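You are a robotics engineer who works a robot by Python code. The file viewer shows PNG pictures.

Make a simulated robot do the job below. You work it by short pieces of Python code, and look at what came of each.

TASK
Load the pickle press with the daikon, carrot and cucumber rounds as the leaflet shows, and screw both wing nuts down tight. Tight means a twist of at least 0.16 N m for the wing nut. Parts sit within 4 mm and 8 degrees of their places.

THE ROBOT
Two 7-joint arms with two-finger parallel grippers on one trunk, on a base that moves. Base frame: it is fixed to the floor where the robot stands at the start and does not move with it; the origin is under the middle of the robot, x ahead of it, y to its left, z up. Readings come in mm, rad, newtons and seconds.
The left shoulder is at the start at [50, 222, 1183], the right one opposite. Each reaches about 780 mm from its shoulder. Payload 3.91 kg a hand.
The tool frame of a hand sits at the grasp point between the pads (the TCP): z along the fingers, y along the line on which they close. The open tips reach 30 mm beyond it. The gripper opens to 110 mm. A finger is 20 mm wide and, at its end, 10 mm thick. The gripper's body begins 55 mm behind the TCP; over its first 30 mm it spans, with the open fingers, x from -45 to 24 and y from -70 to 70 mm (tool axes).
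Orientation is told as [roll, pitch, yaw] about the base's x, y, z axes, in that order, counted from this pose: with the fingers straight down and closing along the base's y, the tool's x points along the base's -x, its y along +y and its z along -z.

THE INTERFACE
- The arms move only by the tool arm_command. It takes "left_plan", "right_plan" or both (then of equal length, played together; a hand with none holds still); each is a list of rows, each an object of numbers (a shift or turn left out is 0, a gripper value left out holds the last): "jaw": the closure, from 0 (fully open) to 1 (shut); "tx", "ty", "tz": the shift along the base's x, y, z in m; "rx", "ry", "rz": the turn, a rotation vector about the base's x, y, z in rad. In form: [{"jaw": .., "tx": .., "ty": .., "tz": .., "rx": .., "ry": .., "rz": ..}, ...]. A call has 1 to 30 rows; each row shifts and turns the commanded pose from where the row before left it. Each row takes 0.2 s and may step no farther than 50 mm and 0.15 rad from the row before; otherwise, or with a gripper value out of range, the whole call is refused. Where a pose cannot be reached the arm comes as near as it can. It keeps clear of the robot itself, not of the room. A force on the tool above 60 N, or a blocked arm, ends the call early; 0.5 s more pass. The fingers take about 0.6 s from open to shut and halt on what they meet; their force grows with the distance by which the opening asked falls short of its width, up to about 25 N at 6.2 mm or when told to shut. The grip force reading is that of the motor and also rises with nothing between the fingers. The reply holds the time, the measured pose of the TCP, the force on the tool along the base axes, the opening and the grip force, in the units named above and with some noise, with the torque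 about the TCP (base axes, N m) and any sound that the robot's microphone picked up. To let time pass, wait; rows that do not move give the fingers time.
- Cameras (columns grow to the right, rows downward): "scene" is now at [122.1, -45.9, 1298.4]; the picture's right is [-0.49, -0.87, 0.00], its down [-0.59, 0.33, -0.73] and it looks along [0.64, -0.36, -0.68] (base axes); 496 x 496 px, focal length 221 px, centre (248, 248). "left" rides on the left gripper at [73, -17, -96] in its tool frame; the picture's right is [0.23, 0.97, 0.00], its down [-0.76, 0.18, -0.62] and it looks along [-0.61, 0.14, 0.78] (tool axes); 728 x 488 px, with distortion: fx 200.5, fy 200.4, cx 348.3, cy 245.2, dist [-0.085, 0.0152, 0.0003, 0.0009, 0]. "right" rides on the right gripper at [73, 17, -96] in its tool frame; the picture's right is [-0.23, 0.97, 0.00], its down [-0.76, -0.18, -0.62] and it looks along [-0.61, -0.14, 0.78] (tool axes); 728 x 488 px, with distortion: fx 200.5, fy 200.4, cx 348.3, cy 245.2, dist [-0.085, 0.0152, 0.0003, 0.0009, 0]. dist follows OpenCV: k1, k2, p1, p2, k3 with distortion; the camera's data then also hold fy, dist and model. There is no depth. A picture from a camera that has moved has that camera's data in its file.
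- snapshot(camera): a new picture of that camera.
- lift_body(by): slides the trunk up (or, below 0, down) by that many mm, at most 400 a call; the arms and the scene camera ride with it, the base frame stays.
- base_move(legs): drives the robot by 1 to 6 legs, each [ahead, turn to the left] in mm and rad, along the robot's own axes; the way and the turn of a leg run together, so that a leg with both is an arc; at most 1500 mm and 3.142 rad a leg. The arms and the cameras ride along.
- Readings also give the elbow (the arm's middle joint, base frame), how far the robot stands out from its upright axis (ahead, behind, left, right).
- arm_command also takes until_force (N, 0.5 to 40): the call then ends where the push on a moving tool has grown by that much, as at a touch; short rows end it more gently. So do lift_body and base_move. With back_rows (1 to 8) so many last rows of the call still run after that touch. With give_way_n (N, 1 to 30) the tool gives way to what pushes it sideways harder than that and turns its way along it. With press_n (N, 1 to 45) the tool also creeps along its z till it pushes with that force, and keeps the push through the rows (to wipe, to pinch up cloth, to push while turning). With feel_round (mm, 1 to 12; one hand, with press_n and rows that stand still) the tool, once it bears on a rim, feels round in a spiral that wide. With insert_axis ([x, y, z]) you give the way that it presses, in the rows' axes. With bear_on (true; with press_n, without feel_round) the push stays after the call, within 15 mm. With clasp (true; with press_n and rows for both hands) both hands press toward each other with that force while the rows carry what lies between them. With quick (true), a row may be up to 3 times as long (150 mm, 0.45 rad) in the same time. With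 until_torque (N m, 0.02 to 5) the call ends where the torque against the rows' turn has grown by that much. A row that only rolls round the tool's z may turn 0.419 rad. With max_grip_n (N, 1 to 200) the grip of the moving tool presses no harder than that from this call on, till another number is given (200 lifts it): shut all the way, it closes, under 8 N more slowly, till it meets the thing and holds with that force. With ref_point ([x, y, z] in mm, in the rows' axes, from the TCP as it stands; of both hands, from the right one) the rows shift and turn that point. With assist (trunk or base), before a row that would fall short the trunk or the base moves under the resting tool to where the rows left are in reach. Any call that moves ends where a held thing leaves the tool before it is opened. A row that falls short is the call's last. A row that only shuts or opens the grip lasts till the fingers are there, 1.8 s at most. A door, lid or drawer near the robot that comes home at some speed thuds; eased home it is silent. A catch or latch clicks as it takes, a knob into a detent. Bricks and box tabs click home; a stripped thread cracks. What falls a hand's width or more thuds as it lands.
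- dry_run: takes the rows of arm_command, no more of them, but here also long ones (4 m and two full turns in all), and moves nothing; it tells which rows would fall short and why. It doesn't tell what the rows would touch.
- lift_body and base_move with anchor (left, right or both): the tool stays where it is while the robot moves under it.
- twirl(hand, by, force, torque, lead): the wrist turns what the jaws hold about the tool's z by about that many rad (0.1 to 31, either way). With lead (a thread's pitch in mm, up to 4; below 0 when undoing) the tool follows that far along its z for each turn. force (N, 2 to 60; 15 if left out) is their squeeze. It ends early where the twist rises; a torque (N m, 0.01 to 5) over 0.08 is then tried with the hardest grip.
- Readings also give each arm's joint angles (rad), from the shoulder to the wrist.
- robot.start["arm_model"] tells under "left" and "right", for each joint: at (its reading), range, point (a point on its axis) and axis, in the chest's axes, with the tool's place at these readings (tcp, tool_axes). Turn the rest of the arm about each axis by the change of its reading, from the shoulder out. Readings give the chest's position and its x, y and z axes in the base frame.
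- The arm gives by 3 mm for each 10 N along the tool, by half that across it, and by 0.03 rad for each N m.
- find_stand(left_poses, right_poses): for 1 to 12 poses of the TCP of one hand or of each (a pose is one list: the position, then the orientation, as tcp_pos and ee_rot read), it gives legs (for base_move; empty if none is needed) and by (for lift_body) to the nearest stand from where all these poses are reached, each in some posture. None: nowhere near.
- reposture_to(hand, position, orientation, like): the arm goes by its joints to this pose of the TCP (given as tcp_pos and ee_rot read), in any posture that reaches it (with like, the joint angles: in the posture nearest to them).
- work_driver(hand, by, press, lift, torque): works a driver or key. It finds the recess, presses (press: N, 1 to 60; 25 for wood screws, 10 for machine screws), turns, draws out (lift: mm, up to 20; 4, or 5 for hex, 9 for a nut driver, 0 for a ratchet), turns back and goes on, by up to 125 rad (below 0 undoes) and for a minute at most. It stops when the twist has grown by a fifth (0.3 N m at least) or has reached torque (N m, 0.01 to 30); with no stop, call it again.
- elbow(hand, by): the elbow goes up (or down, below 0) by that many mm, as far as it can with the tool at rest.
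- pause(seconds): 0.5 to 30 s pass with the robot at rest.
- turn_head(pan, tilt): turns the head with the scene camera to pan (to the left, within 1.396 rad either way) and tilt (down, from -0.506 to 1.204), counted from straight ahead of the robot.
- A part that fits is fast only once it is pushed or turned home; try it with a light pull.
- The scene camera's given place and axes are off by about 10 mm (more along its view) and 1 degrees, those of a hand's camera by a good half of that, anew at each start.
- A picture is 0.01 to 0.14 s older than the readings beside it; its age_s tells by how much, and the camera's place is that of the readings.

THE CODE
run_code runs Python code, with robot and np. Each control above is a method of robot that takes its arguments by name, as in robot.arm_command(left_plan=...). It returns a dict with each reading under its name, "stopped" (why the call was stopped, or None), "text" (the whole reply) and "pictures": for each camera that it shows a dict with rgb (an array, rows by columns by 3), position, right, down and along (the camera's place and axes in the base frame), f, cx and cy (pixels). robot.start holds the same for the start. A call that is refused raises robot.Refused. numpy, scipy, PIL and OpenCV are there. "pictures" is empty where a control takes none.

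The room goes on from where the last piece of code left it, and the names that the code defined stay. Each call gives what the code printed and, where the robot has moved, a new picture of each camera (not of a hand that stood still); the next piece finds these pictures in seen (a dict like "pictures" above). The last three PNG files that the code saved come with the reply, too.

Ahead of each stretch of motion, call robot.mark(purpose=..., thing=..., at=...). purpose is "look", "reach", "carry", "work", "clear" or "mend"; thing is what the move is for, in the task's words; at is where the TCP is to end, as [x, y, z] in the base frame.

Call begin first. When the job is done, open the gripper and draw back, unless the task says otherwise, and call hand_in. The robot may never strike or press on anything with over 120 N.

Request:
begin()

```text
The code runs in /workdir/runs/start0.
time_s: 0.0
left_tcp_pos: [471.9, 19.6, 1000.0]
left_ee_rot: [-0.002, 0.001, 0.001]
left_force: [0.5, 0.0, 0.0]
left_ft_torque: [0.0, 0.01, -0.01]
left_grip_width: 109.9
left_finger_force: 0.2
left_joint angles: [1.382, 0.227, -1.283, 1.436, 1.351, -1.784, 1.161]
left_elbow: [340.7, 271.4, 1131.5]
right_tcp_pos: [280.2, -291.1, 1307.3]
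right_ee_rot: [0.0, -0.001, -0.001]
right_force: [-0.4, 0.6, -0.4]
right_ft_torque: [-0.02, -0.03, 0.0]
right_grip_width: 109.8
right_finger_force: 0.0
right_joint angles: [-0.019, 2.243, 0.747, 1.799, -0.682, 1.943, -2.457]
right_elbow: [66.6, -447.1, 1379.6]
trunk travel left (down, up): [-425.0, 57.0]
robot x, y, heading: [-0.7, 1.9, 0.002]
stands out: [516.0, 293.0, 337.0, 521.0]
chest position: [-0.7, 0.5, 1182.9]
chest axes: [[1.0, 0.0, 0.0], [0.0, 1.0, 0.0], [0.0, 0.0, 1.0]]
head pan, tilt: [-0.51, 0.747]
at 0 s; pictures: scene, right, left
```

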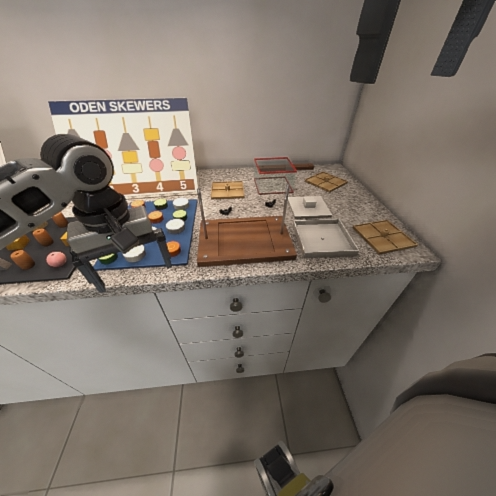

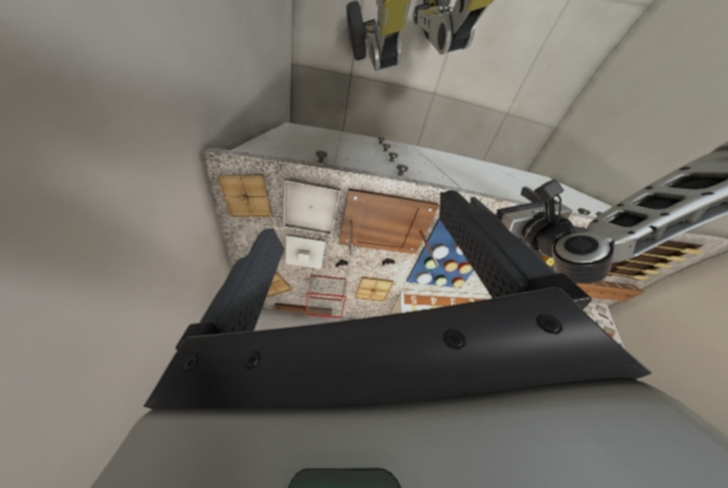

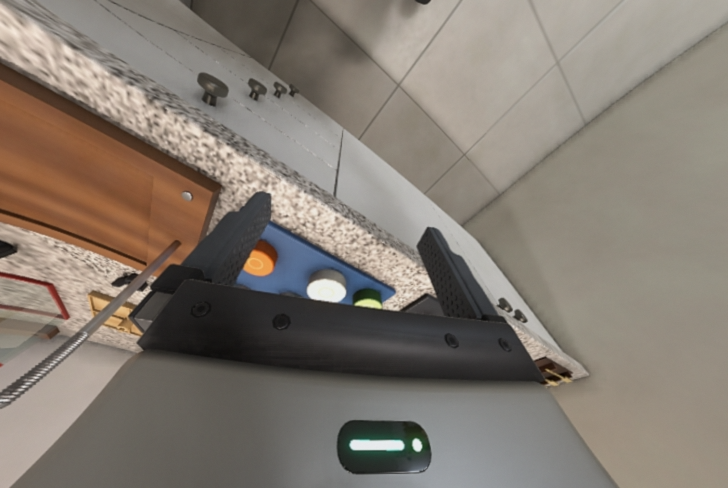

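```python
import cv2, os, json
from PIL import Image
print(os.getcwd())
st=robot.start
print({k:(v if k not in('pictures','text') else '..') for k,v in st.items()})
def save(pic,name,box=None,s=3):
    im=Image.fromarray(np.asarray(pic['rgb']).astype(np.uint8))
    if box: im=im.crop(box)
    im=im.resize((int(im.width*s),int(im.height*s)),Image.BICUBIC)
    im.save(name)
P=st['pictures']
for c in P: print(c,{k:v for k,v in P[c].items() if k!='rgb'})
save(P['scene'],'a.png',(180,140,440,290),5)
save(P['scene'],'b.png',(0,80,220,300),5)
save(P['right'],'c.png',(190,130,500,340),4)
```

```text
/workdir/runs/start0
{'stopped': None, 'text': '..', 'time_s': 0.0, 'left_tcp_pos': [471.9, 19.6, 1000.0], 'left_ee_rot': [-0.002, 0.001, 0.001], 'left_force': [0.5, 0.0, 0.0], 'left_ft_torque': [0.0, 0.01, -0.01], 'left_grip_width': 109.9, 'left_finger_force': 0.2, 'left_joint angles': [1.382, 0.227, -1.283, 1.436, 1.351, -1.784, 1.161], 'left_elbow': [340.7, 271.4, 1131.5], 'right_tcp_pos': [280.2, -291.1, 1307.3], 'right_ee_rot': [0.0, -0.001, -0.001], 'right_force': [-0.4, 0.6, -0.4], 'right_ft_torque': [-0.02, -0.03, 0.0], 'right_grip_width': 109.8, 'right_finger_force': 0.0, 'right_joint angles': [-0.019, 2.243, 0.747, 1.799, -0.682, 1.943, -2.457], 'right_elbow': [66.6, -447.1, 1379.6], 'trunk travel left (down, up)': [-425.0, 57.0], 'robot x, y, heading': [-0.7, 1.9, 0.002], 'stands out': [516.0, 293.0, 337.0, 521.0], 'chest position': [-0.7, 0.5, 1182.9], 'chest axes': [[1.0, 0.0, 0.0], [0.0, 1.0, 0.0], [0.0, 0.0, 1.0]], 'head pan, tilt': [-0.51, 0.747], 'pictures': '..', 'arm_model': {'left': {'at': [1.38195, 0.22724, -1.28317, 1.43553, 1.35106, -1.7839, 1.15977], 'range': [[-1.15192, 2.96706], [-0.40143, 2.56563], [-2.56563, 2.56563], [0.03491, 2.51327], [-2.86234, 2.86234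], [-2.00713, 2.00713], [-3.00197, 3.00197]], 'point': [[50.0, 157.8, 0.0], [50.0, 222.2, 0.0], [135.4, 242.4, -16.3], [340.1, 270.6, -49.7], [394.5, 195.1, -34.4], [471.3, 19.7, 6.9], [471.2, 19.7, -48.1]], 'axis': [[0.0, -1.0, 0.0], [0.1877, 0.0, 0.9822], [-0.957, -0.2253, 0.1829], [-0.1172, -0.2764, -0.9539], [-0.392, 0.8954, -0.2113], [-0.9161, -0.401, 0.0002], [0.0002, -0.0001, 1.0]], 'slides': [False, False, False, False, False, False, False], 'tcp': [471.2, 19.7, -183.1], 'tool_axes': [[-1.0, -0.0017, 0.0002], [-0.0017, 1.0, 0.0001], [-0.0002, 0.0001, -1.0]]}, 'right': {'at': [-0.01955, 2.24222, 0.74683, 1.79891, -0.68207, 1.94203, -2.45777], 'range': [[-1.15192, 2.96706], [-0.40143, 2.56563], [-2.56563, 2.56563], [0.03491, 2.51327], [-2.86234, 2.86234], [-2.00713, 2.00713], [-3.00197, 3.00197]], 'point': [[50.0, -157.8, 0.0], [50.0, -222.2, 0.0], [51.1, -292.1, 55.5], [68.5, -446.8, 195.4], [138.7, -405.9, 243.4], [280.1, -290.6, 314.5], [280.1, -290.5, 259.5]], 'axis': [[0.0, -1.0, 0.0], [-0.9998, 0.0, 0.0196], [0.0122, -0.783, 0.6219], [-0.668, 0.4565, 0.5877], [0.722, 0.5888, 0.3633], [-0.6321, 0.7749, 0.0006], [0.0001, 0.0008, -1.0]], 'slides': [False, False, False, False, False, False, False], 'tcp': [280.1, -290.4, 124.5], 'tool_axes': [[-1.0, -0.0004, -0.0001], [-0.0004, 1.0, 0.0008], [0.0001, 0.0008, -1.0]]}}}
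scene {'position': array([ 122.1,  -45.9, 1298.4]), 'right': array([-0.4878, -0.873 ,  0.    ]), 'down': array([-0.5935,  0.3316, -0.7333]), 'along': array([ 0.6402, -0.3577, -0.6799]), 'f': 221.4, 'cx': 248.0, 'cy': 248.0, 'age_s': 0.098}
right {'position': array([ 206.8, -274.5, 1402.2]), 'right': array([2.257e-01, 9.742e-01, 5.000e-04]), 'down': array([ 0.7625, -0.177 ,  0.6222]), 'along': array([ 0.6062, -0.14  , -0.7828]), 'f': 200.5, 'cx': 348.3, 'cy': 245.2, 'fy': 200.4, 'dist': array([-0.085 ,  0.0152,  0.0003,  0.0009,  0.    ]), 'model': 'radial', 'age_s': 0.11}
left {'position': array([ 397.7,    1.9, 1096.2]), 'right': array([-2.291e-01,  9.735e-01,  2.000e-04]), 'down': array([0.7614, 0.179 , 0.6229]), 'along': array([ 0.6064,  0.1428, -0.7822]), 'f': 200.5, 'cx': 348.3, 'cy': 245.2, 'fy': 200.4, 'dist': array([-0.085 ,  0.0152,  0.0003,  0.0009,  0.    ]), 'model': 'radial', 'age_s': 0.109}
at 0 s; pictures: a.png, b.png, c.png
```

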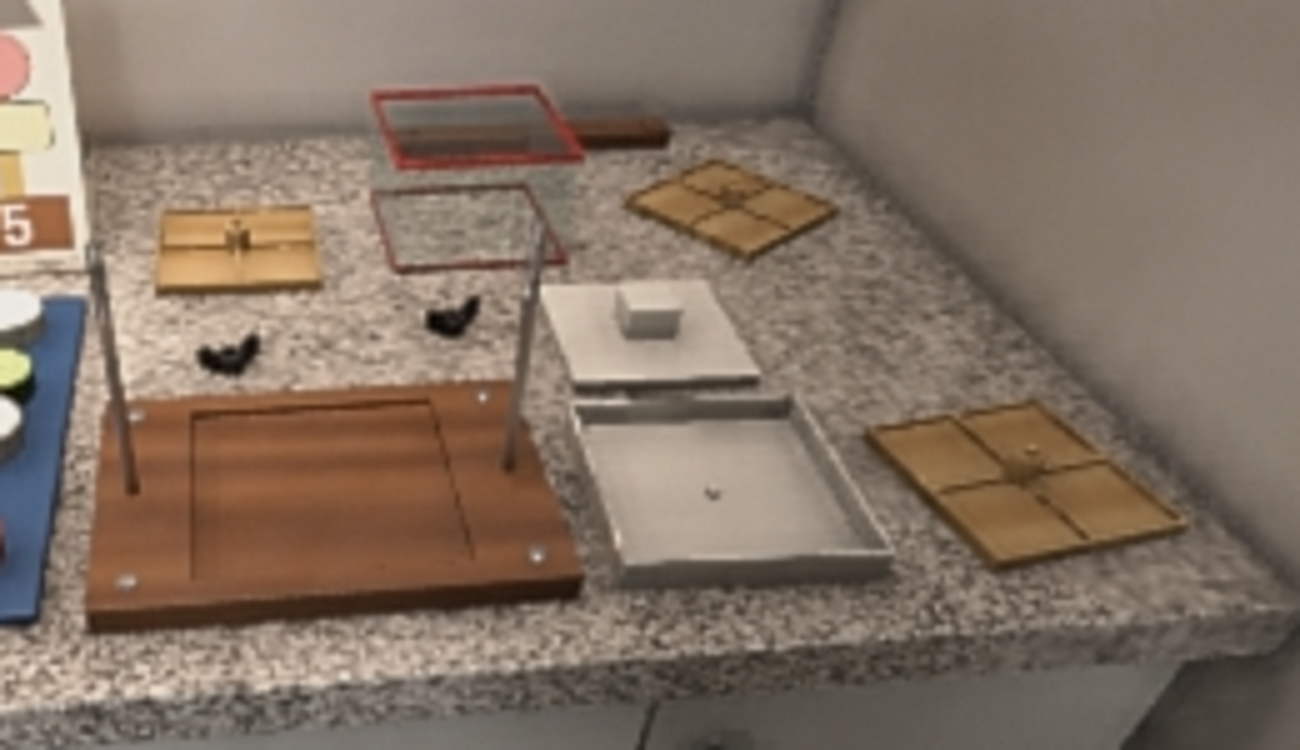

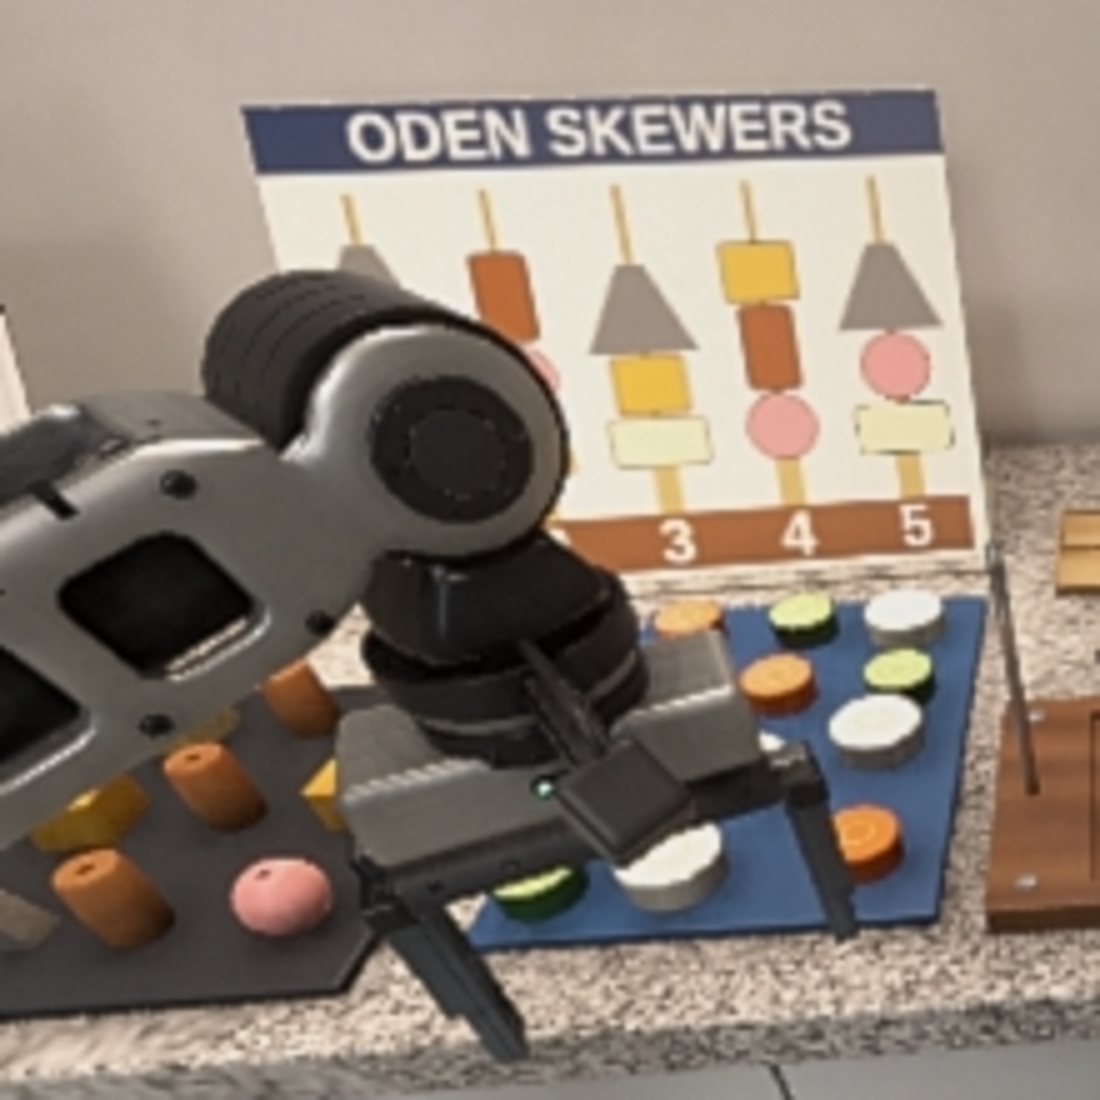

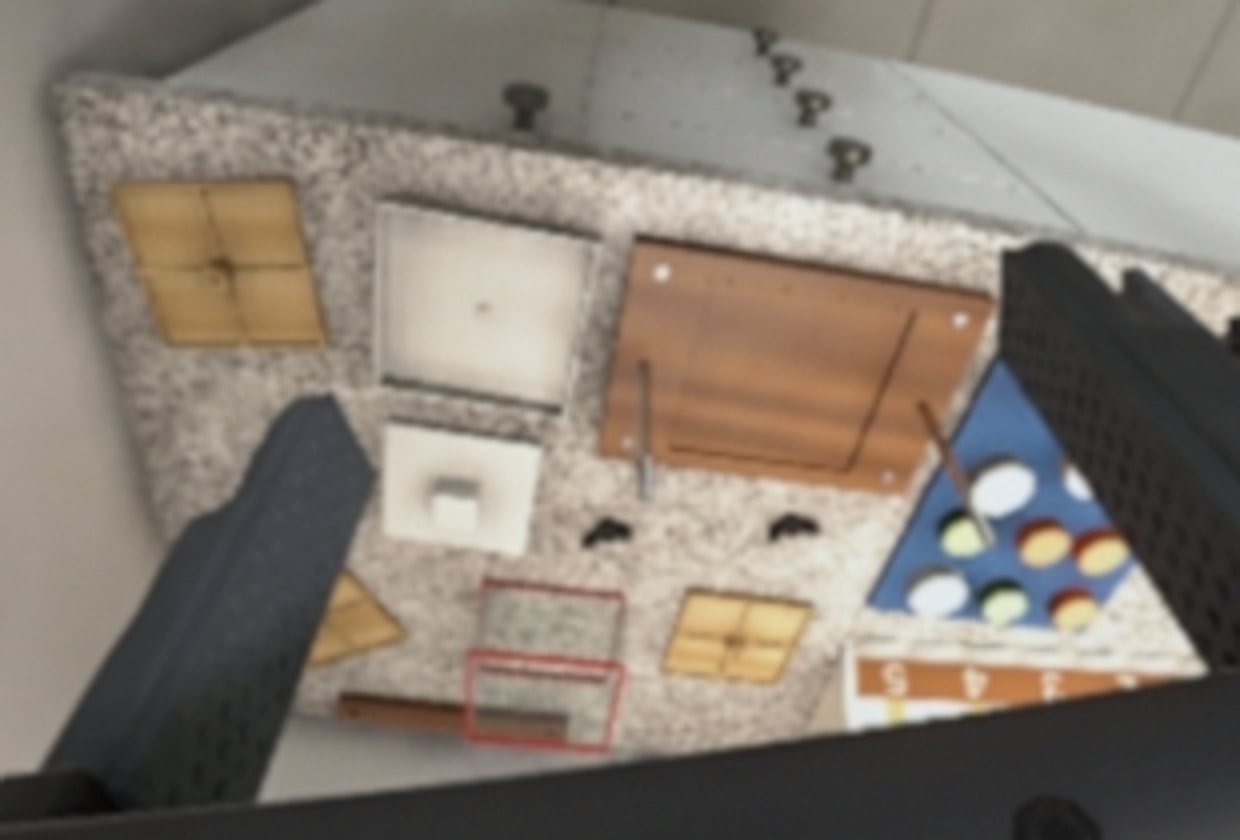

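```python
robot.mark(purpose="look",thing="leaflet",at=[471.9,19.6,1000.0])
r=robot.turn_head(pan=0.45,tilt=0.5)
print(r['text'])
```

```text
time_s: 1.6
left_tcp_pos: [471.9, 19.6, 1000.0]
left_ee_rot: [-0.002, 0.001, 0.001]
left_force: [0.5, 0.0, -1.1]
left_ft_torque: [0.02, 0.01, -0.04]
left_grip_width: 109.9
left_finger_force: 0.0
left_joint angles: [1.382, 0.227, -1.283, 1.436, 1.351, -1.784, 1.161]
left_elbow: [340.7, 271.4, 1131.5]
right_tcp_pos: [280.2, -291.1, 1307.3]
right_ee_rot: [0.0, -0.001, -0.001]
right_force: [1.0, 0.3, 0.4]
right_ft_torque: [0.0, -0.02, 0.01]
right_grip_width: 109.8
right_finger_force: 0.2
right_joint angles: [-0.019, 2.243, 0.747, 1.799, -0.682, 1.943, -2.457]
right_elbow: [66.6, -447.1, 1379.6]
trunk travel left (down, up): [-425.0, 57.0]
robot x, y, heading: [-0.7, 1.9, 0.002]
stands out: [516.0, 293.0, 337.0, 521.0]
chest position: [-0.7, 0.5, 1182.9]
chest axes: [[1.0, 0.0, 0.0], [0.0, 1.0, 0.0], [0.0, 0.0, 1.0]]
head pan, tilt: [0.45, 0.499]
at 2 s; pictures: scene
```

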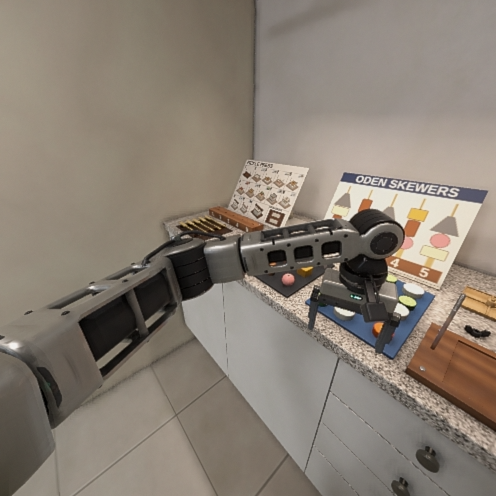

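```python
S1=seen['scene']
print({k:v for k,v in S1.items() if k!='rgb'})
save(S1,'a.png',(220,150,320,240),12)
save(S1,'b.png',(150,140,496,420),4)
def ray(pic,u,v):
    if 'dist' in pic:
        K=np.array([[pic['f'],0,pic['cx']],[0,pic['fy'],pic['cy']],[0,0,1.]])
        p=cv2.undistortPointsIter(np.array([[[u,v]]],float),K,np.array(pic['dist'],float),None,None,(3,100,1e-9))[0,0]
        x,y=p
    else:
        x=(u-pic['cx'])/pic['f']; y=(v-pic['cy'])/pic['f']
    d=np.array(pic['right'])*x+np.array(pic['down'])*y+np.array(pic['along'])
    return np.array(pic['position'],float),d/np.linalg.norm(d)
def onz(pic,u,v,z):
    o,d=ray(pic,u,v); return o+d*(z-o[2])/d[2]
def tri(*obs):
    A=np.zeros((3,3));b=np.zeros(3);R=[]
    for pic,u,v in obs:
        o,d=ray(pic,u,v);M=np.eye(3)-np.outer(d,d);A+=M;b+=M@o;R.append((o,M))
    p=np.linalg.solve(A,b)
    return p.round(1),[round(float(np.linalg.norm(M@(p-o))),1) for o,M in R]
def proj(pic,p):
    q=np.array(p,float)-np.array(pic['position'])
    z=q@np.array(pic['along']);x=q@np.array(pic['right'])/z;y=q@np.array(pic['down'])/z
    if 'dist' in pic:
        k1,k2,p1,p2,k3=pic['dist'];r2=x*x+y*y;s=1+k1*r2+k2*r2*r2+k3*r2**3
        x,y=x*s+2*p1*x*y+p2*(r2+2*x*x),y*s+p1*(r2+2*y*y)+2*p2*x*y
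        return np.array([pic['cx']+pic['f']*x,pic['cy']+pic['fy']*y])
    return np.array([pic['cx']+pic['f']*x,pic['cy']+pic['f']*y])
S0,R0,L0=P['scene'],P['right'],P['left']
a=lambda x,y:(180+x/5-.5,140+y/5-.5)
c=lambda x,y:(190+x/4-.5,130+y/4-.5)
print('screw FL',tri((S0,*a(126,581)),(R0,*c(960,320)),(L0,187,195)))
print('screw FR',tri((S0,*a(537,554)),(R0,*c(661,272))))
print('screw BR',tri((S0,*a(483,397)),(R0,*c(627,443))))
print('screw BL',tri((S0,*a(138,414)),(R0,*c(887,477))))
print('rodL base',tri((S0,*a(133,492)),(R0,*c(922,403)),(L0,177,243)))
print('rodR base',tri((S0,*a(508,469)),(R0,*c(644,362))))
print('rodL top',tri((S0,*a(95,245)),(R0,*c(990,545))))
print('rodR top',tri((S0,*a(541,228)),(R0,*c(646,498))))
print('nutL',tri((S0,*a(230,360)),(R0,*c(793,526))))
print('nutR',tri((S0,*a(453,322)),(R0,*c(607,532))))
print('tray dot',tri((S0,*a(712,492)),(R0,*c(484,307))))
print('counter corner',tri((S0,*a(1290,612)),(R0,*c(58,82))))
```

```text
{'position': array([ 133.9,   45.3, 1323.2]), 'right': array([ 0.4346, -0.9006,  0.    ]), 'down': array([-0.431, -0.208, -0.878]), 'along': array([ 0.7908,  0.3816, -0.4786]), 'f': 221.4, 'cx': 248.0, 'cy': 248.0, 'age_s': 0.098}
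screw FL (array([ 497.4, -128. ,  934.2]), [10.1, 6.4, 4.5])
screw FR (array([ 414.8, -309.7,  939.8]), [6.0, 6.0])
screw BR (array([ 537.8, -361.9,  938.2]), [8.1, 8.1])
screw BL (array([ 603.2, -182.3,  949.1]), [7.9, 7.9])
rodL base (array([ 558.4, -154.1,  934.7]), [11.4, 6.7, 5.3])
rodR base (array([ 474.3, -334.5,  940.7]), [6.9, 6.9])
rodL top (array([ 543.8, -157.2, 1083.7]), [9.3, 9.3])
rodR top (array([ 475.3, -335.5, 1075.5]), [8.0, 8.0])
nutL (array([ 646.3, -254.7,  936.6]), [9.5, 9.5])
nutR (array([ 626.6, -400.2,  929. ]), [9.3, 9.3])
tray dot (array([ 420. , -429.6,  924.3]), [5.5, 5.5])
counter corner (array([ 225.9, -641.2,  899.1]), [2.0, 2.0])
at 2 s; pictures: a.png, b.png
```

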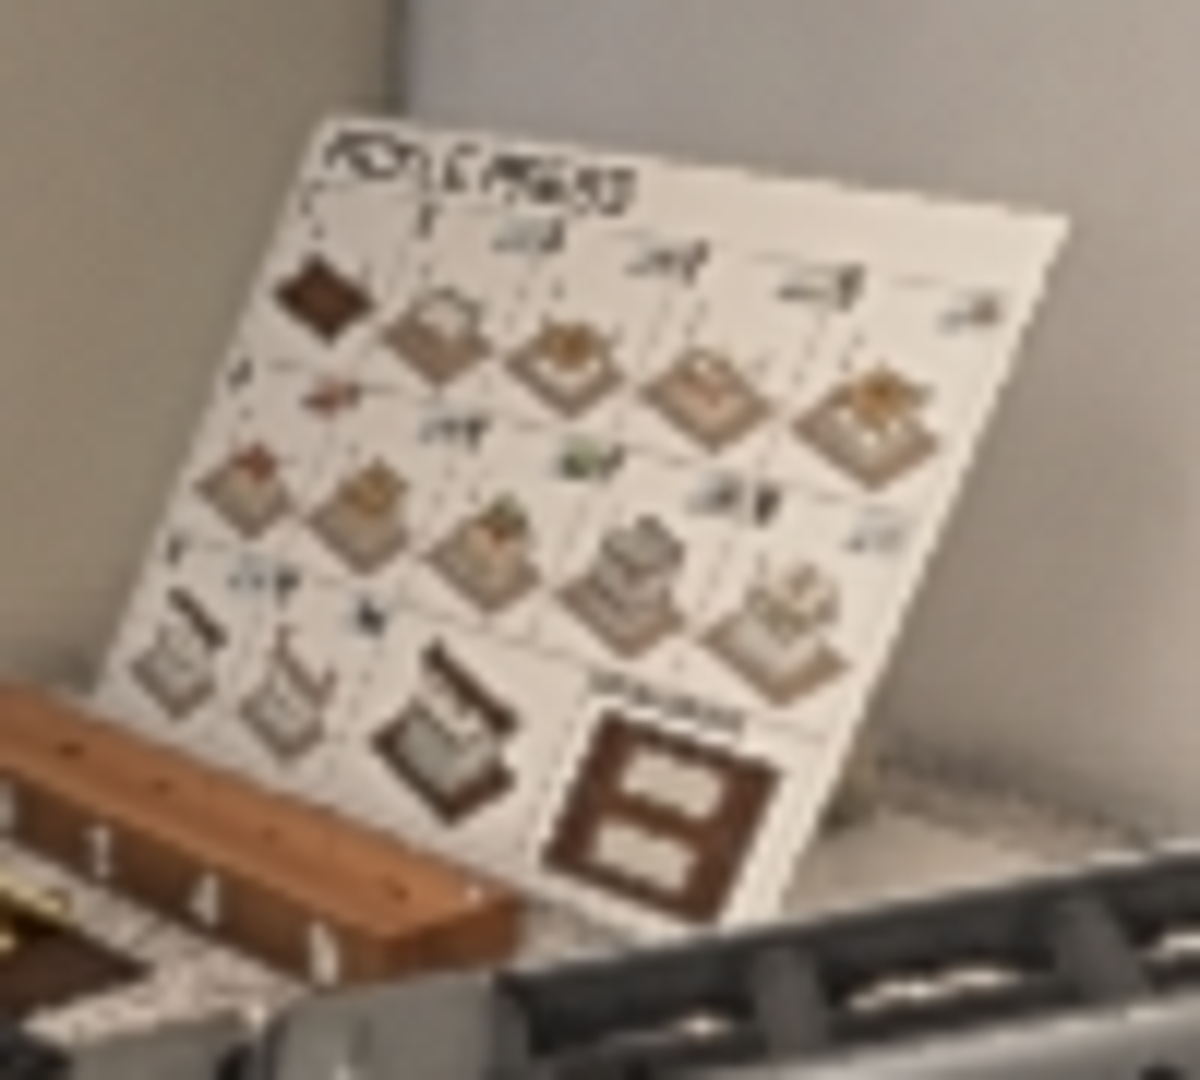

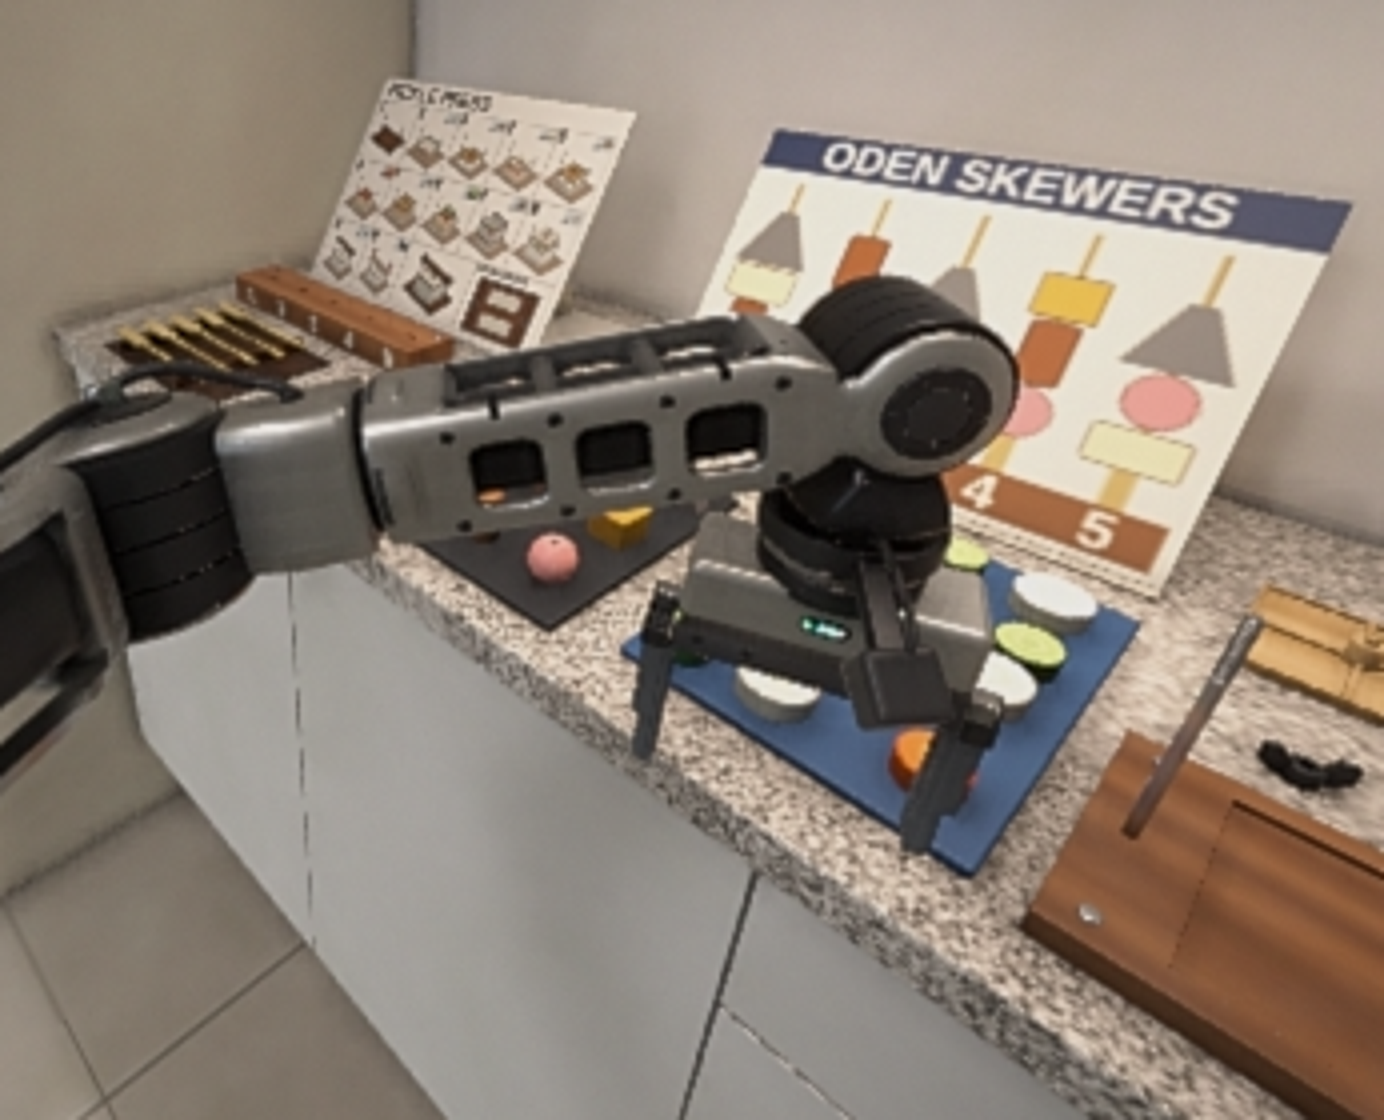

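```python
b=lambda x,y:(150+x/4-.5,140+y/4-.5)
print('screw FL',tri((S0,*a(126,581)),(S1,*b(1089,914))))
print('rodL base',tri((S0,*a(133,492)),(S1,*b(1131,833))))
print('rodL top',tri((S0,*a(95,245)),(S1,*b(1252,622))))
print('nutL',tri((S0,*a(230,360)),(S1,*b(1308,772))))
th=np.arctan2(-(497.4-414.8),(309.7-128))
print(th)
def cf(p):
    return np.array([p[0]*np.cos(th)+p[1]*np.sin(th),-p[0]*np.sin(th)+p[1]*np.cos(th),p[2]]).round(0)
for n,uv in dict(leafBL=b(305,280),leafBR=b(540,355),cnrL=b(55,330),backL=b(575,290),blueFR=b(972,874),blueFL=b(622,650),blueBR=b(1140,622),edge=b(780,850),edge2=b(370,545)).items():
    p=onz(S1,*uv,915);print(n,p.round(0),cf(p))
for n,uv in dict(cnrFR=a(1290,612),cnrBR=a(810,120),edge=a(300,675),barR=a(665,145),barL=a(395,150),mat1=a(238,250),mat2=a(732,208),mat3=a(1022,480),tray=a(712,492),lid=a(650,340),sleeve=a(470,228),nutL=a(230,368),nutR=a(453,330)).items():
    p=onz(S0,*uv,915);print(n,p.round(0),cf(p))
for n,uv in dict(floorcnr=(293,122),wall=(292,66),wall2=(292,0)).items():
    p=onz(R0,*uv,0);print(n,p.round(0),cf(p))
for n,uv in dict(floorcnr=(178,413),wall=(60,470),cab=(290,455)).items():
    p=onz(S1,*uv,0);print(n,p.round(0),cf(p))
for n,uv in dict(wall=(340,368),wall2=(355,430)).items():
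    p=onz(S0,*uv,0);print(n,p.round(0),cf(p))
for n,uv in dict(wh1=(355,30),wh2=(385,65),wh3=(440,50)).items():
    p=onz(R0,*uv,100);print(n,p.round(0),cf(p))
print(onz(S0,275,447,100),onz(S0,260,465,100))
```

```text
screw FL (array([ 522.2, -144.2,  907. ]), [2.5, 2.5])
rodL base (array([ 587.1, -173.2,  906.2]), [2.7, 2.7])
rodL top (array([ 605.5, -179.9, 1042.4]), [0.8, 0.8])
nutL (array([ 689.5, -279.1,  899.1]), [2.9, 2.9])
-0.42666895765394924
leafBL [1164.  682.  915.] [ 777. 1102.  915.]
leafBR [1053.  302.  915.] [833. 711. 915.]
cnrL [868. 861. 915.] [ 433. 1143.  915.]
backL [1288.  327.  915.] [1038.  830.  915.]
blueFR [518. -93. 915.] [510. 130. 915.]
blueFL [604. 104. 915.] [507. 344. 915.]
blueBR [ 788. -213.  915.] [806. 132. 915.]
edge [490.  -4. 915.] [448. 199. 915.]
edge2 [637. 309. 915.] [452. 545. 915.]
cnrFR [ 220. -618.  915.] [ 456. -472.  915.]
cnrBR [ 755. -863.  915.] [1045. -473.  915.]
edge [ 416. -188.  915.] [456.   1. 915.]
barR [ 777. -719.  915.] [1004. -333.  915.]
barL [ 878. -518.  915.] [1013. -108.  915.]
mat1 [ 787. -332.  915.] [854.  23. 915.]
mat2 [ 664. -686.  915.] [ 888. -350.  915.]
mat3 [ 347. -594.  915.] [ 561. -397.  915.]
tray [ 421. -440.  915.] [ 566. -226.  915.]
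lid [ 553. -510.  915.] [ 714. -236.  915.]
sleeve [ 734. -495.  915.] [ 873. -147.  915.]
nutL [ 654. -264.  915.] [705.  30. 915.]
nutR [ 624. -408.  915.] [ 736. -113.  915.]
floorcnr [ 270. -639.    0.] [ 510. -470.    0.]
wall [   7. -543.    0.] [ 231. -492.    0.]
wall2 [-234. -451.    0.] [ -26. -507.    0.]
floorcnr [522. 643.   0.] [209. 801.   0.]
wall [124. 958.   0.] [-284.  924.    0.]
cab [613.  62.   0.] [532. 310.   0.]
wall [ 262. -698.    0.] [ 527. -527.    0.]
wall2 [  38. -559.    0.] [ 266. -493.    0.]
wh1 [ -38. -186.  100.] [  42. -185.  100.]
wh2 [126. -66. 100.] [142.  -8. 100.]
wh3 [120. 208. 100.] [ 23. 239. 100.]
[ 164.39650007 -194.56937737  100.        ] [ 149.56680707 -114.4533528   100.        ]
at 2 s; pictures: none, as the robot has not moved
```

```python
from scipy.spatial.transform import Rotation as Rot
def bf(n,l,z): return np.array([n*np.cos(th)-l*np.sin(th),n*np.sin(th)+l*np.cos(th),z])
def pose(n,l,z,yaw=0,pitch=0,roll=0): return [float(x) for x in bf(n,l,z)]+[roll,pitch,th+yaw]
for nm,kw in dict(
  leafL=dict(left_poses=[pose(640,900,1100,0,-0.95)]),
  leafL2=dict(left_poses=[pose(640,820,1100,0.3,-0.95)]),
  leafR=dict(right_poses=[pose(640,820,1100,0.3,-0.95)]),
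  barR=dict(right_poses=[pose(1040,-230,915,1.57)]),
  barR2=dict(right_poses=[pose(1040,-230,915,-1.57)]),
  barL=dict(left_poses=[pose(1040,-230,915,-1.57)]),
  bar950=dict(right_poses=[pose(950,-230,915,1.57)]),
  mat2=dict(right_poses=[pose(920,-360,915,0)]),
  press=dict(right_poses=[pose(620,-70,930,0),pose(620,-70,1100,0)]),
  ).items():
    try:
        r=robot.find_stand(**kw); print(nm,r['text'])
    except Exception as e: print(nm,'ERR',e)
save(R0,'a.png',(280,0,520,130),5)
save(S0,'b.png',(200,380,400,496),5)
save(S1,'c.png',(0,250,330,496),3)
```

```text
leafL legs: [[0.0, 0.785], [424.3, 0.0], [0.0, -0.785]]
by: 0.0
leafL2 legs: [[0.0, 0.588], [270.4, 0.0], [0.0, -0.85]]
by: 0.0
leafR legs: [[0.0, 0.983], [540.8, 0.0], [0.0, -0.721]]
by: 0.0
barR legs: [[0.0, -1.311], [1164.3, 0.0], [0.0, 2.882]]
by: -100.0
barR2 legs: [[0.0, -1.311], [1164.3, 0.0], [0.0, 2.882]]
by: -100.0
barL legs: [[0.0, -1.211], [1281.6, 0.0], [0.0, 0.949]]
by: 0.0
bar950 legs: None
by: None
mat2 legs: [[0.0, -1.374], [1147.3, 0.0], [0.0, 2.944]]
by: 0.0
press legs: [[75.0, 0.0]]
by: 0.0
at 2 s; pictures: scene, a.png, b.png, c.png
```

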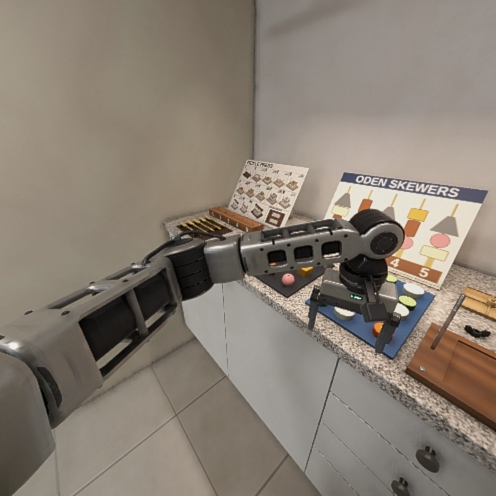

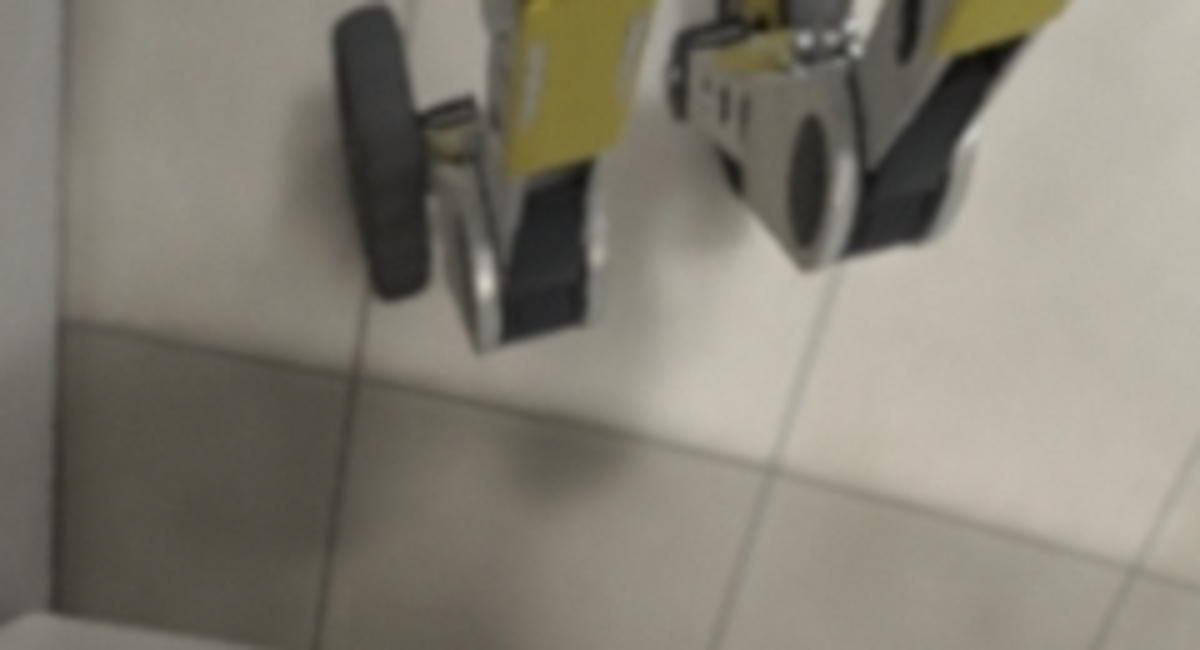

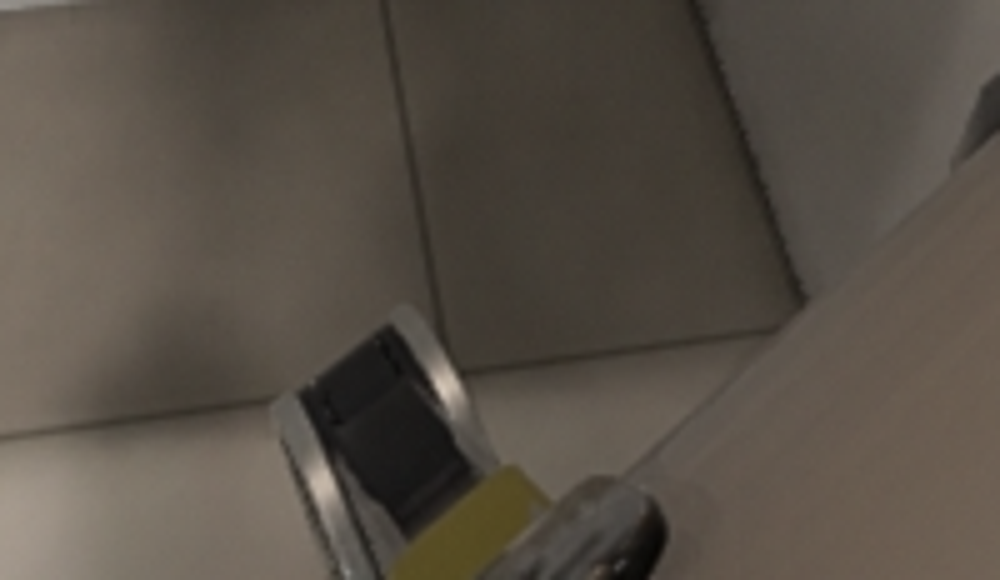

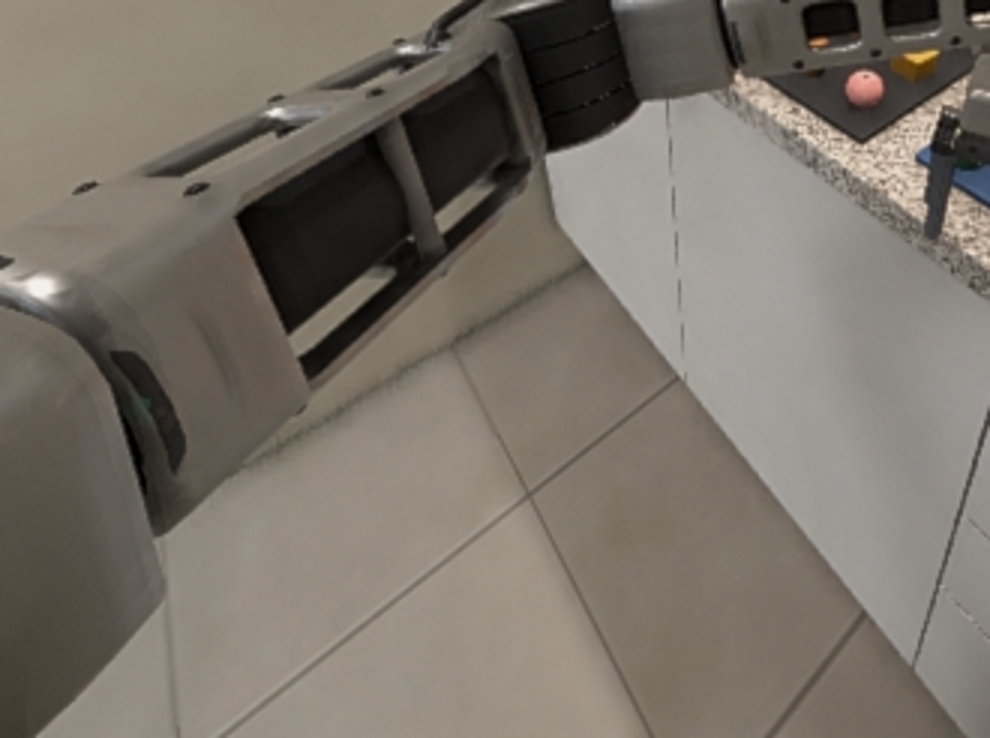

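```python
print('knee',tri((S0,200+400/5,380+308/5),(R0,280+482/5,350/5)),tri((S0,200+275/5,380+402/5),(R0,280+600/5,320/5)))
print(onz(R0,280+400/5,298/5,110),onz(R0,280+360/5,10/5,110))
def endstand(legs,x=0,y=0,h=0):
    for d,t in legs:
        if abs(t)<1e-6: x+=d*np.cos(h);y+=d*np.sin(h)
        else:
            Rr=d/t;x+=Rr*(np.sin(h+t)-np.sin(h));y+=-Rr*(np.cos(h+t)-np.cos(h));h+=t
    return cf([x,y,0])[:2],round(h-th,2)
for hand in('right','left'):
  for n in (750,800,850,900,950,1000,1040):
    for pit in (0,-0.6,-1.0):
        r=robot.find_stand(**{hand+'_poses':[pose(n,-230,920,0,pit)]})
        print(hand,n,pit,None if r['legs'] is None else endstand(r['legs']),r['by'])
```

```text
knee (array([ 155.7, -162.4,  497.8]), [3.0, 3.0]) (array([156.5, -82.8, 515.6]), [3.3, 3.3])
[  78.27240309 -185.56713185  110.        ] [-130.54216148 -180.31461071  110.        ]
right 750 0 (array([ 130., -105.]), np.float64(0.69)) 0.0
right 750 -0.6 (array([68., 31.]), np.float64(0.43)) 0.0
right 750 -1.0 (array([0., 0.]), np.float64(0.43)) -100.0
right 800 0 (array([ 161., -174.]), np.float64(0.69)) 0.0
right 800 -0.6 (array([ 99., -37.]), np.float64(0.43)) 0.0
right 800 -1.0 (array([68., 31.]), np.float64(0.43)) 0.0
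right 850 0 (array([ 161., -174.]), np.float64(0.95)) 0.0
right 850 -0.6 (array([ 99., -37.]), np.float64(0.69)) -100.0
right 850 -1.0 (array([ 99., -37.]), np.float64(0.43)) -100.0
right 900 0 (array([ 161., -174.]), np.float64(0.95)) 0.0
right 900 -0.6 (array([ 161., -174.]), np.float64(0.69)) 0.0
right 900 -1.0 (array([ 99., -37.]), np.float64(0.69)) -100.0
right 950 0 None None
right 950 -0.6 (array([ 161., -174.]), np.float64(0.95)) -100.0
right 950 -1.0 (array([ 161., -174.]), np.float64(0.69)) -100.0
right 1000 0 (array([ 738., -901.]), np.float64(2.0)) 0.0
right 1000 -0.6 (array([ 161., -174.]), np.float64(0.95)) -100.0
right 1000 -1.0 (array([ 161., -174.]), np.float64(0.95)) -100.0
right 1040 0 (array([ 738., -901.]), np.float64(2.0)) 0.0
right 1040 -0.6 (array([ 161., -174.]), np.float64(1.47)) -100.0
right 1040 -1.0 (array([ 161., -174.]), np.float64(0.95)) -100.0
left 750 0 (array([ 161., -174.]), np.float64(-0.62)) 0.0
left 750 -0.6 (array([ 130., -105.]), np.float64(-0.62)) 0.0
left 750 -1.0 (array([ 161., -174.]), np.float64(-0.1)) -100.0
left 800 0 (array([ 161., -174.]), np.float64(-1.14)) 0.0
left 800 -0.6 (array([ 161., -174.]), np.float64(-0.62)) 0.0
left 800 -1.0 (array([ 130., -105.]), np.float64(-0.62)) 0.0
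left 850 0 (array([ 161., -174.]), np.float64(-1.14)) 0.0
left 850 -0.6 (array([ 161., -174.]), np.float64(-0.62)) 0.0
left 850 -1.0 (array([ 161., -174.]), np.float64(-0.62)) 0.0
left 900 0 (array([ 907., -905.]), np.float64(0.43)) 0.0
left 900 -0.6 (array([ 130., -105.]), np.float64(-1.14)) -100.0
left 900 -1.0 (array([ 161., -174.]), np.float64(-0.62)) -100.0
left 950 0 (array([ 907., -905.]), np.float64(0.43)) 0.0
left 950 -0.6 (array([ 161., -174.]), np.float64(-1.14)) -100.0
left 950 -1.0 (array([ 161., -174.]), np.float64(-1.14)) 0.0
left 1000 0 (array([ 907., -905.]), np.float64(0.16)) 0.0
left 1000 -0.6 (array([ 907., -905.]), np.float64(0.43)) 0.0
left 1000 -1.0 (array([ 161., -174.]), np.float64(-1.14)) -100.0
left 1040 0 (array([ 907., -905.]), np.float64(0.16)) 0.0
left 1040 -0.6 (array([ 907., -905.]), np.float64(0.43)) 0.0
left 1040 -1.0 (array([ 738., -901.]), np.float64(0.16)) -100.0
at 2 s; pictures: scene
```

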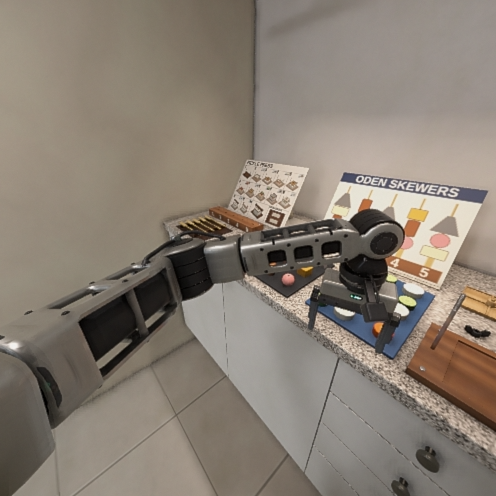

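```python
legs=[[60,0.65],[380,0.25]]
print(endstand(legs))
robot.mark(purpose="look",thing="leaflet",at=[604,667,1000])
r=robot.base_move(legs=legs); print(r['text'])
r=robot.turn_head(pan=-0.4,tilt=0.8); last=r
```

```text
(array([180., 394.]), np.float64(1.33))
time_s: 11.3
left_tcp_pos: [585.1, 633.7, 999.9]
left_ee_rot: [-0.001, -0.001, 0.883]
left_force: [0.1, 0.4, -0.2]
left_ft_torque: [-0.02, -0.02, 0.03]
left_grip_width: 109.9
left_finger_force: 0.2
left_joint angles: [1.382, 0.227, -1.283, 1.436, 1.351, -1.785, 1.161]
left_elbow: [308.4, 690.8, 1132.4]
right_tcp_pos: [703.0, 287.8, 1308.2]
right_ee_rot: [-0.001, 0.0, 0.883]
right_force: [-0.7, 0.6, -0.7]
right_ft_torque: [0.03, -0.03, -0.04]
right_grip_width: 109.8
right_finger_force: 0.0
right_joint angles: [-0.019, 2.243, 0.747, 1.799, -0.681, 1.943, -2.457]
right_elbow: [688.9, 26.1, 1378.7]
trunk travel left (down, up): [-425.0, 57.0]
robot x, y, heading: [297.6, 258.6, 0.88]
stands out: [516.0, 293.0, 337.0, 521.0]
chest position: [299.9, 255.9, 1183.5]
chest axes: [[0.6361, 0.7716, 0.0001], [-0.7716, 0.6361, 0.0], [0.0, -0.0001, 1.0]]
head pan, tilt: [0.45, 0.499]
stops so far: 1
stopped in leg 2: the robot was blocked (no touch is felt); the commanded pose is now the measured one
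at 13 s; pictures: scene, right, left
```

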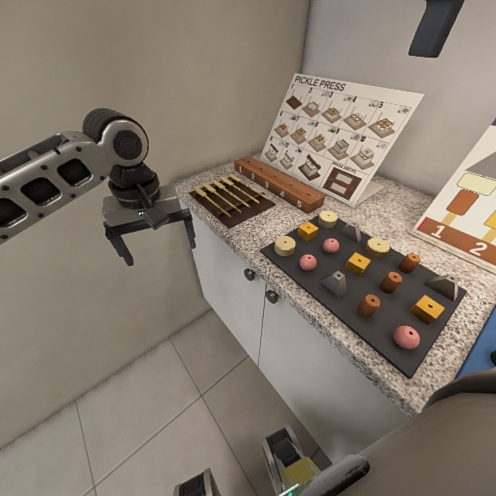

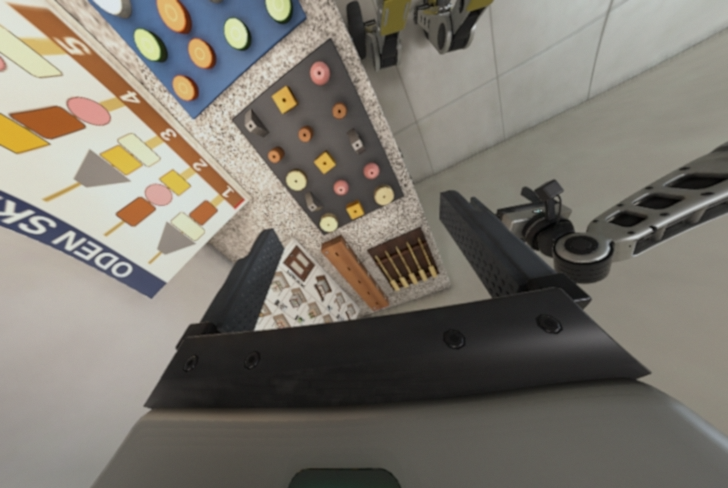

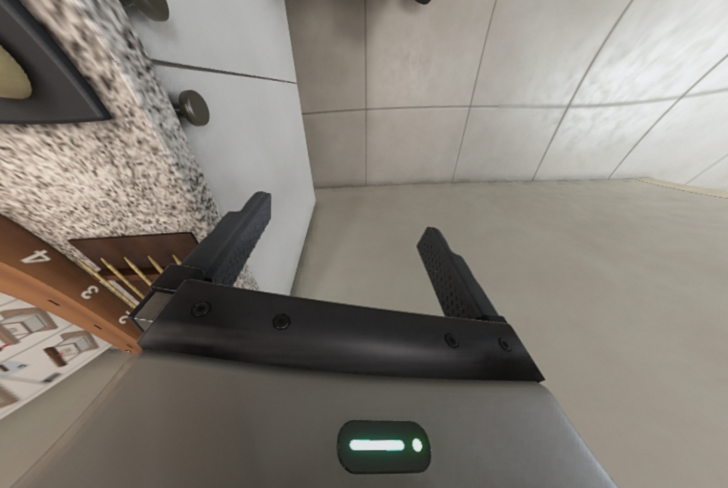

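```python
S2,R2,L2=seen['scene'],seen['right'],seen['left']
print(last['text'])
for p in (S2,R2,L2): print(cf(p['position']))
for n,uv in dict(a=(215,312),b=(260,367),c=(310,432),wall=(168,335),wall2=(76,402)).items():
    print(n,[cf(onz(S2,*uv,z)) for z in (0,100)])
for n,uv in dict(a=(176,185),b=(410,416)).items():
    print(n,[cf(onz(S2,*uv,z)) for z in (880,900,915)])
print('corner',tri((S2,176,184),(R2,452,287)),cf(tri((S2,176,184),(R2,452,287))[0]))
print('ball',cf(tri((S2,406,337),(R2,320,72))[0]),tri((S2,406,337),(R2,320,72)))
print('knob',cf(tri((S2,251,275),(L2,193,108))[0]),tri((S2,251,275),(L2,193,108)))
print('leafTL',cf(tri((S2,297,73),(S1,246.5,159.5))[0]),'TR',cf(tri((S2,424,95),(S1,308.5,167.5))[0]))
save(S2,'a.png',(250,60,440,215),7)
save(R2,'b.png',(280,0,520,130),5)
```

```text
time_s: 12.9
left_tcp_pos: [585.2, 633.7, 999.9]
left_ee_rot: [-0.001, -0.001, 0.883]
left_force: [0.6, -0.4, 0.1]
left_ft_torque: [0.0, -0.04, 0.0]
left_grip_width: 109.9
left_finger_force: 0.1
left_joint angles: [1.382, 0.227, -1.283, 1.436, 1.351, -1.785, 1.161]
left_elbow: [308.4, 690.8, 1132.4]
right_tcp_pos: [703.1, 287.9, 1308.2]
right_ee_rot: [0.0, 0.0, 0.883]
right_force: [-0.1, 0.9, 0.4]
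right_ft_torque: [0.0, 0.0, 0.02]
right_grip_width: 109.8
right_finger_force: 0.0
right_joint angles: [-0.019, 2.243, 0.747, 1.799, -0.681, 1.943, -2.457]
right_elbow: [688.9, 26.1, 1378.7]
trunk travel left (down, up): [-425.0, 57.0]
robot x, y, heading: [297.6, 258.6, 0.88]
stands out: [516.0, 293.0, 337.0, 521.0]
chest position: [299.9, 256.0, 1183.5]
chest axes: [[0.6361, 0.7716, 0.0], [-0.7716, 0.6361, 0.0], [0.0, 0.0, 1.0]]
head pan, tilt: [-0.4, 0.801]
stops so far: 1
[ 234.  469. 1294.]
[ 485.  487. 1404.]
[ 268.  745. 1096.]
a [array([ 491., 1140.,    0.]), array([ 471., 1088.,  100.])]
b [array([510., 719.,   0.]), array([489., 700., 100.])]
c [array([515., 376.,   0.]), array([493., 383., 100.])]
wall [array([ 194., 1185.,    0.]), array([ 197., 1129.,  100.])]
wall2 [array([-296., 1150.,   -0.]), array([-255., 1097.,  100.])]
a [array([ 470., 1193.,  880.]), array([ 458., 1158.,  900.]), array([ 450., 1132.,  915.])]
b [array([456., 359., 880.]), array([445., 365., 900.]), array([437., 369., 915.])]
corner (array([841.8, 815.8, 965.8]), [22.0, 22.0]) [ 429. 1091.  966.]
ball [514. 432. 949.] (array([646.9, 180. , 948.9]), [3.0, 3.0])
knob [460. 748. 817.] (array([728.2, 490.3, 817.1]), [2.0, 2.0])
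leafTL [ 921. 1091. 1171.] TR [ 957.  709. 1168.]
at 13 s; pictures: a.png, b.png
```

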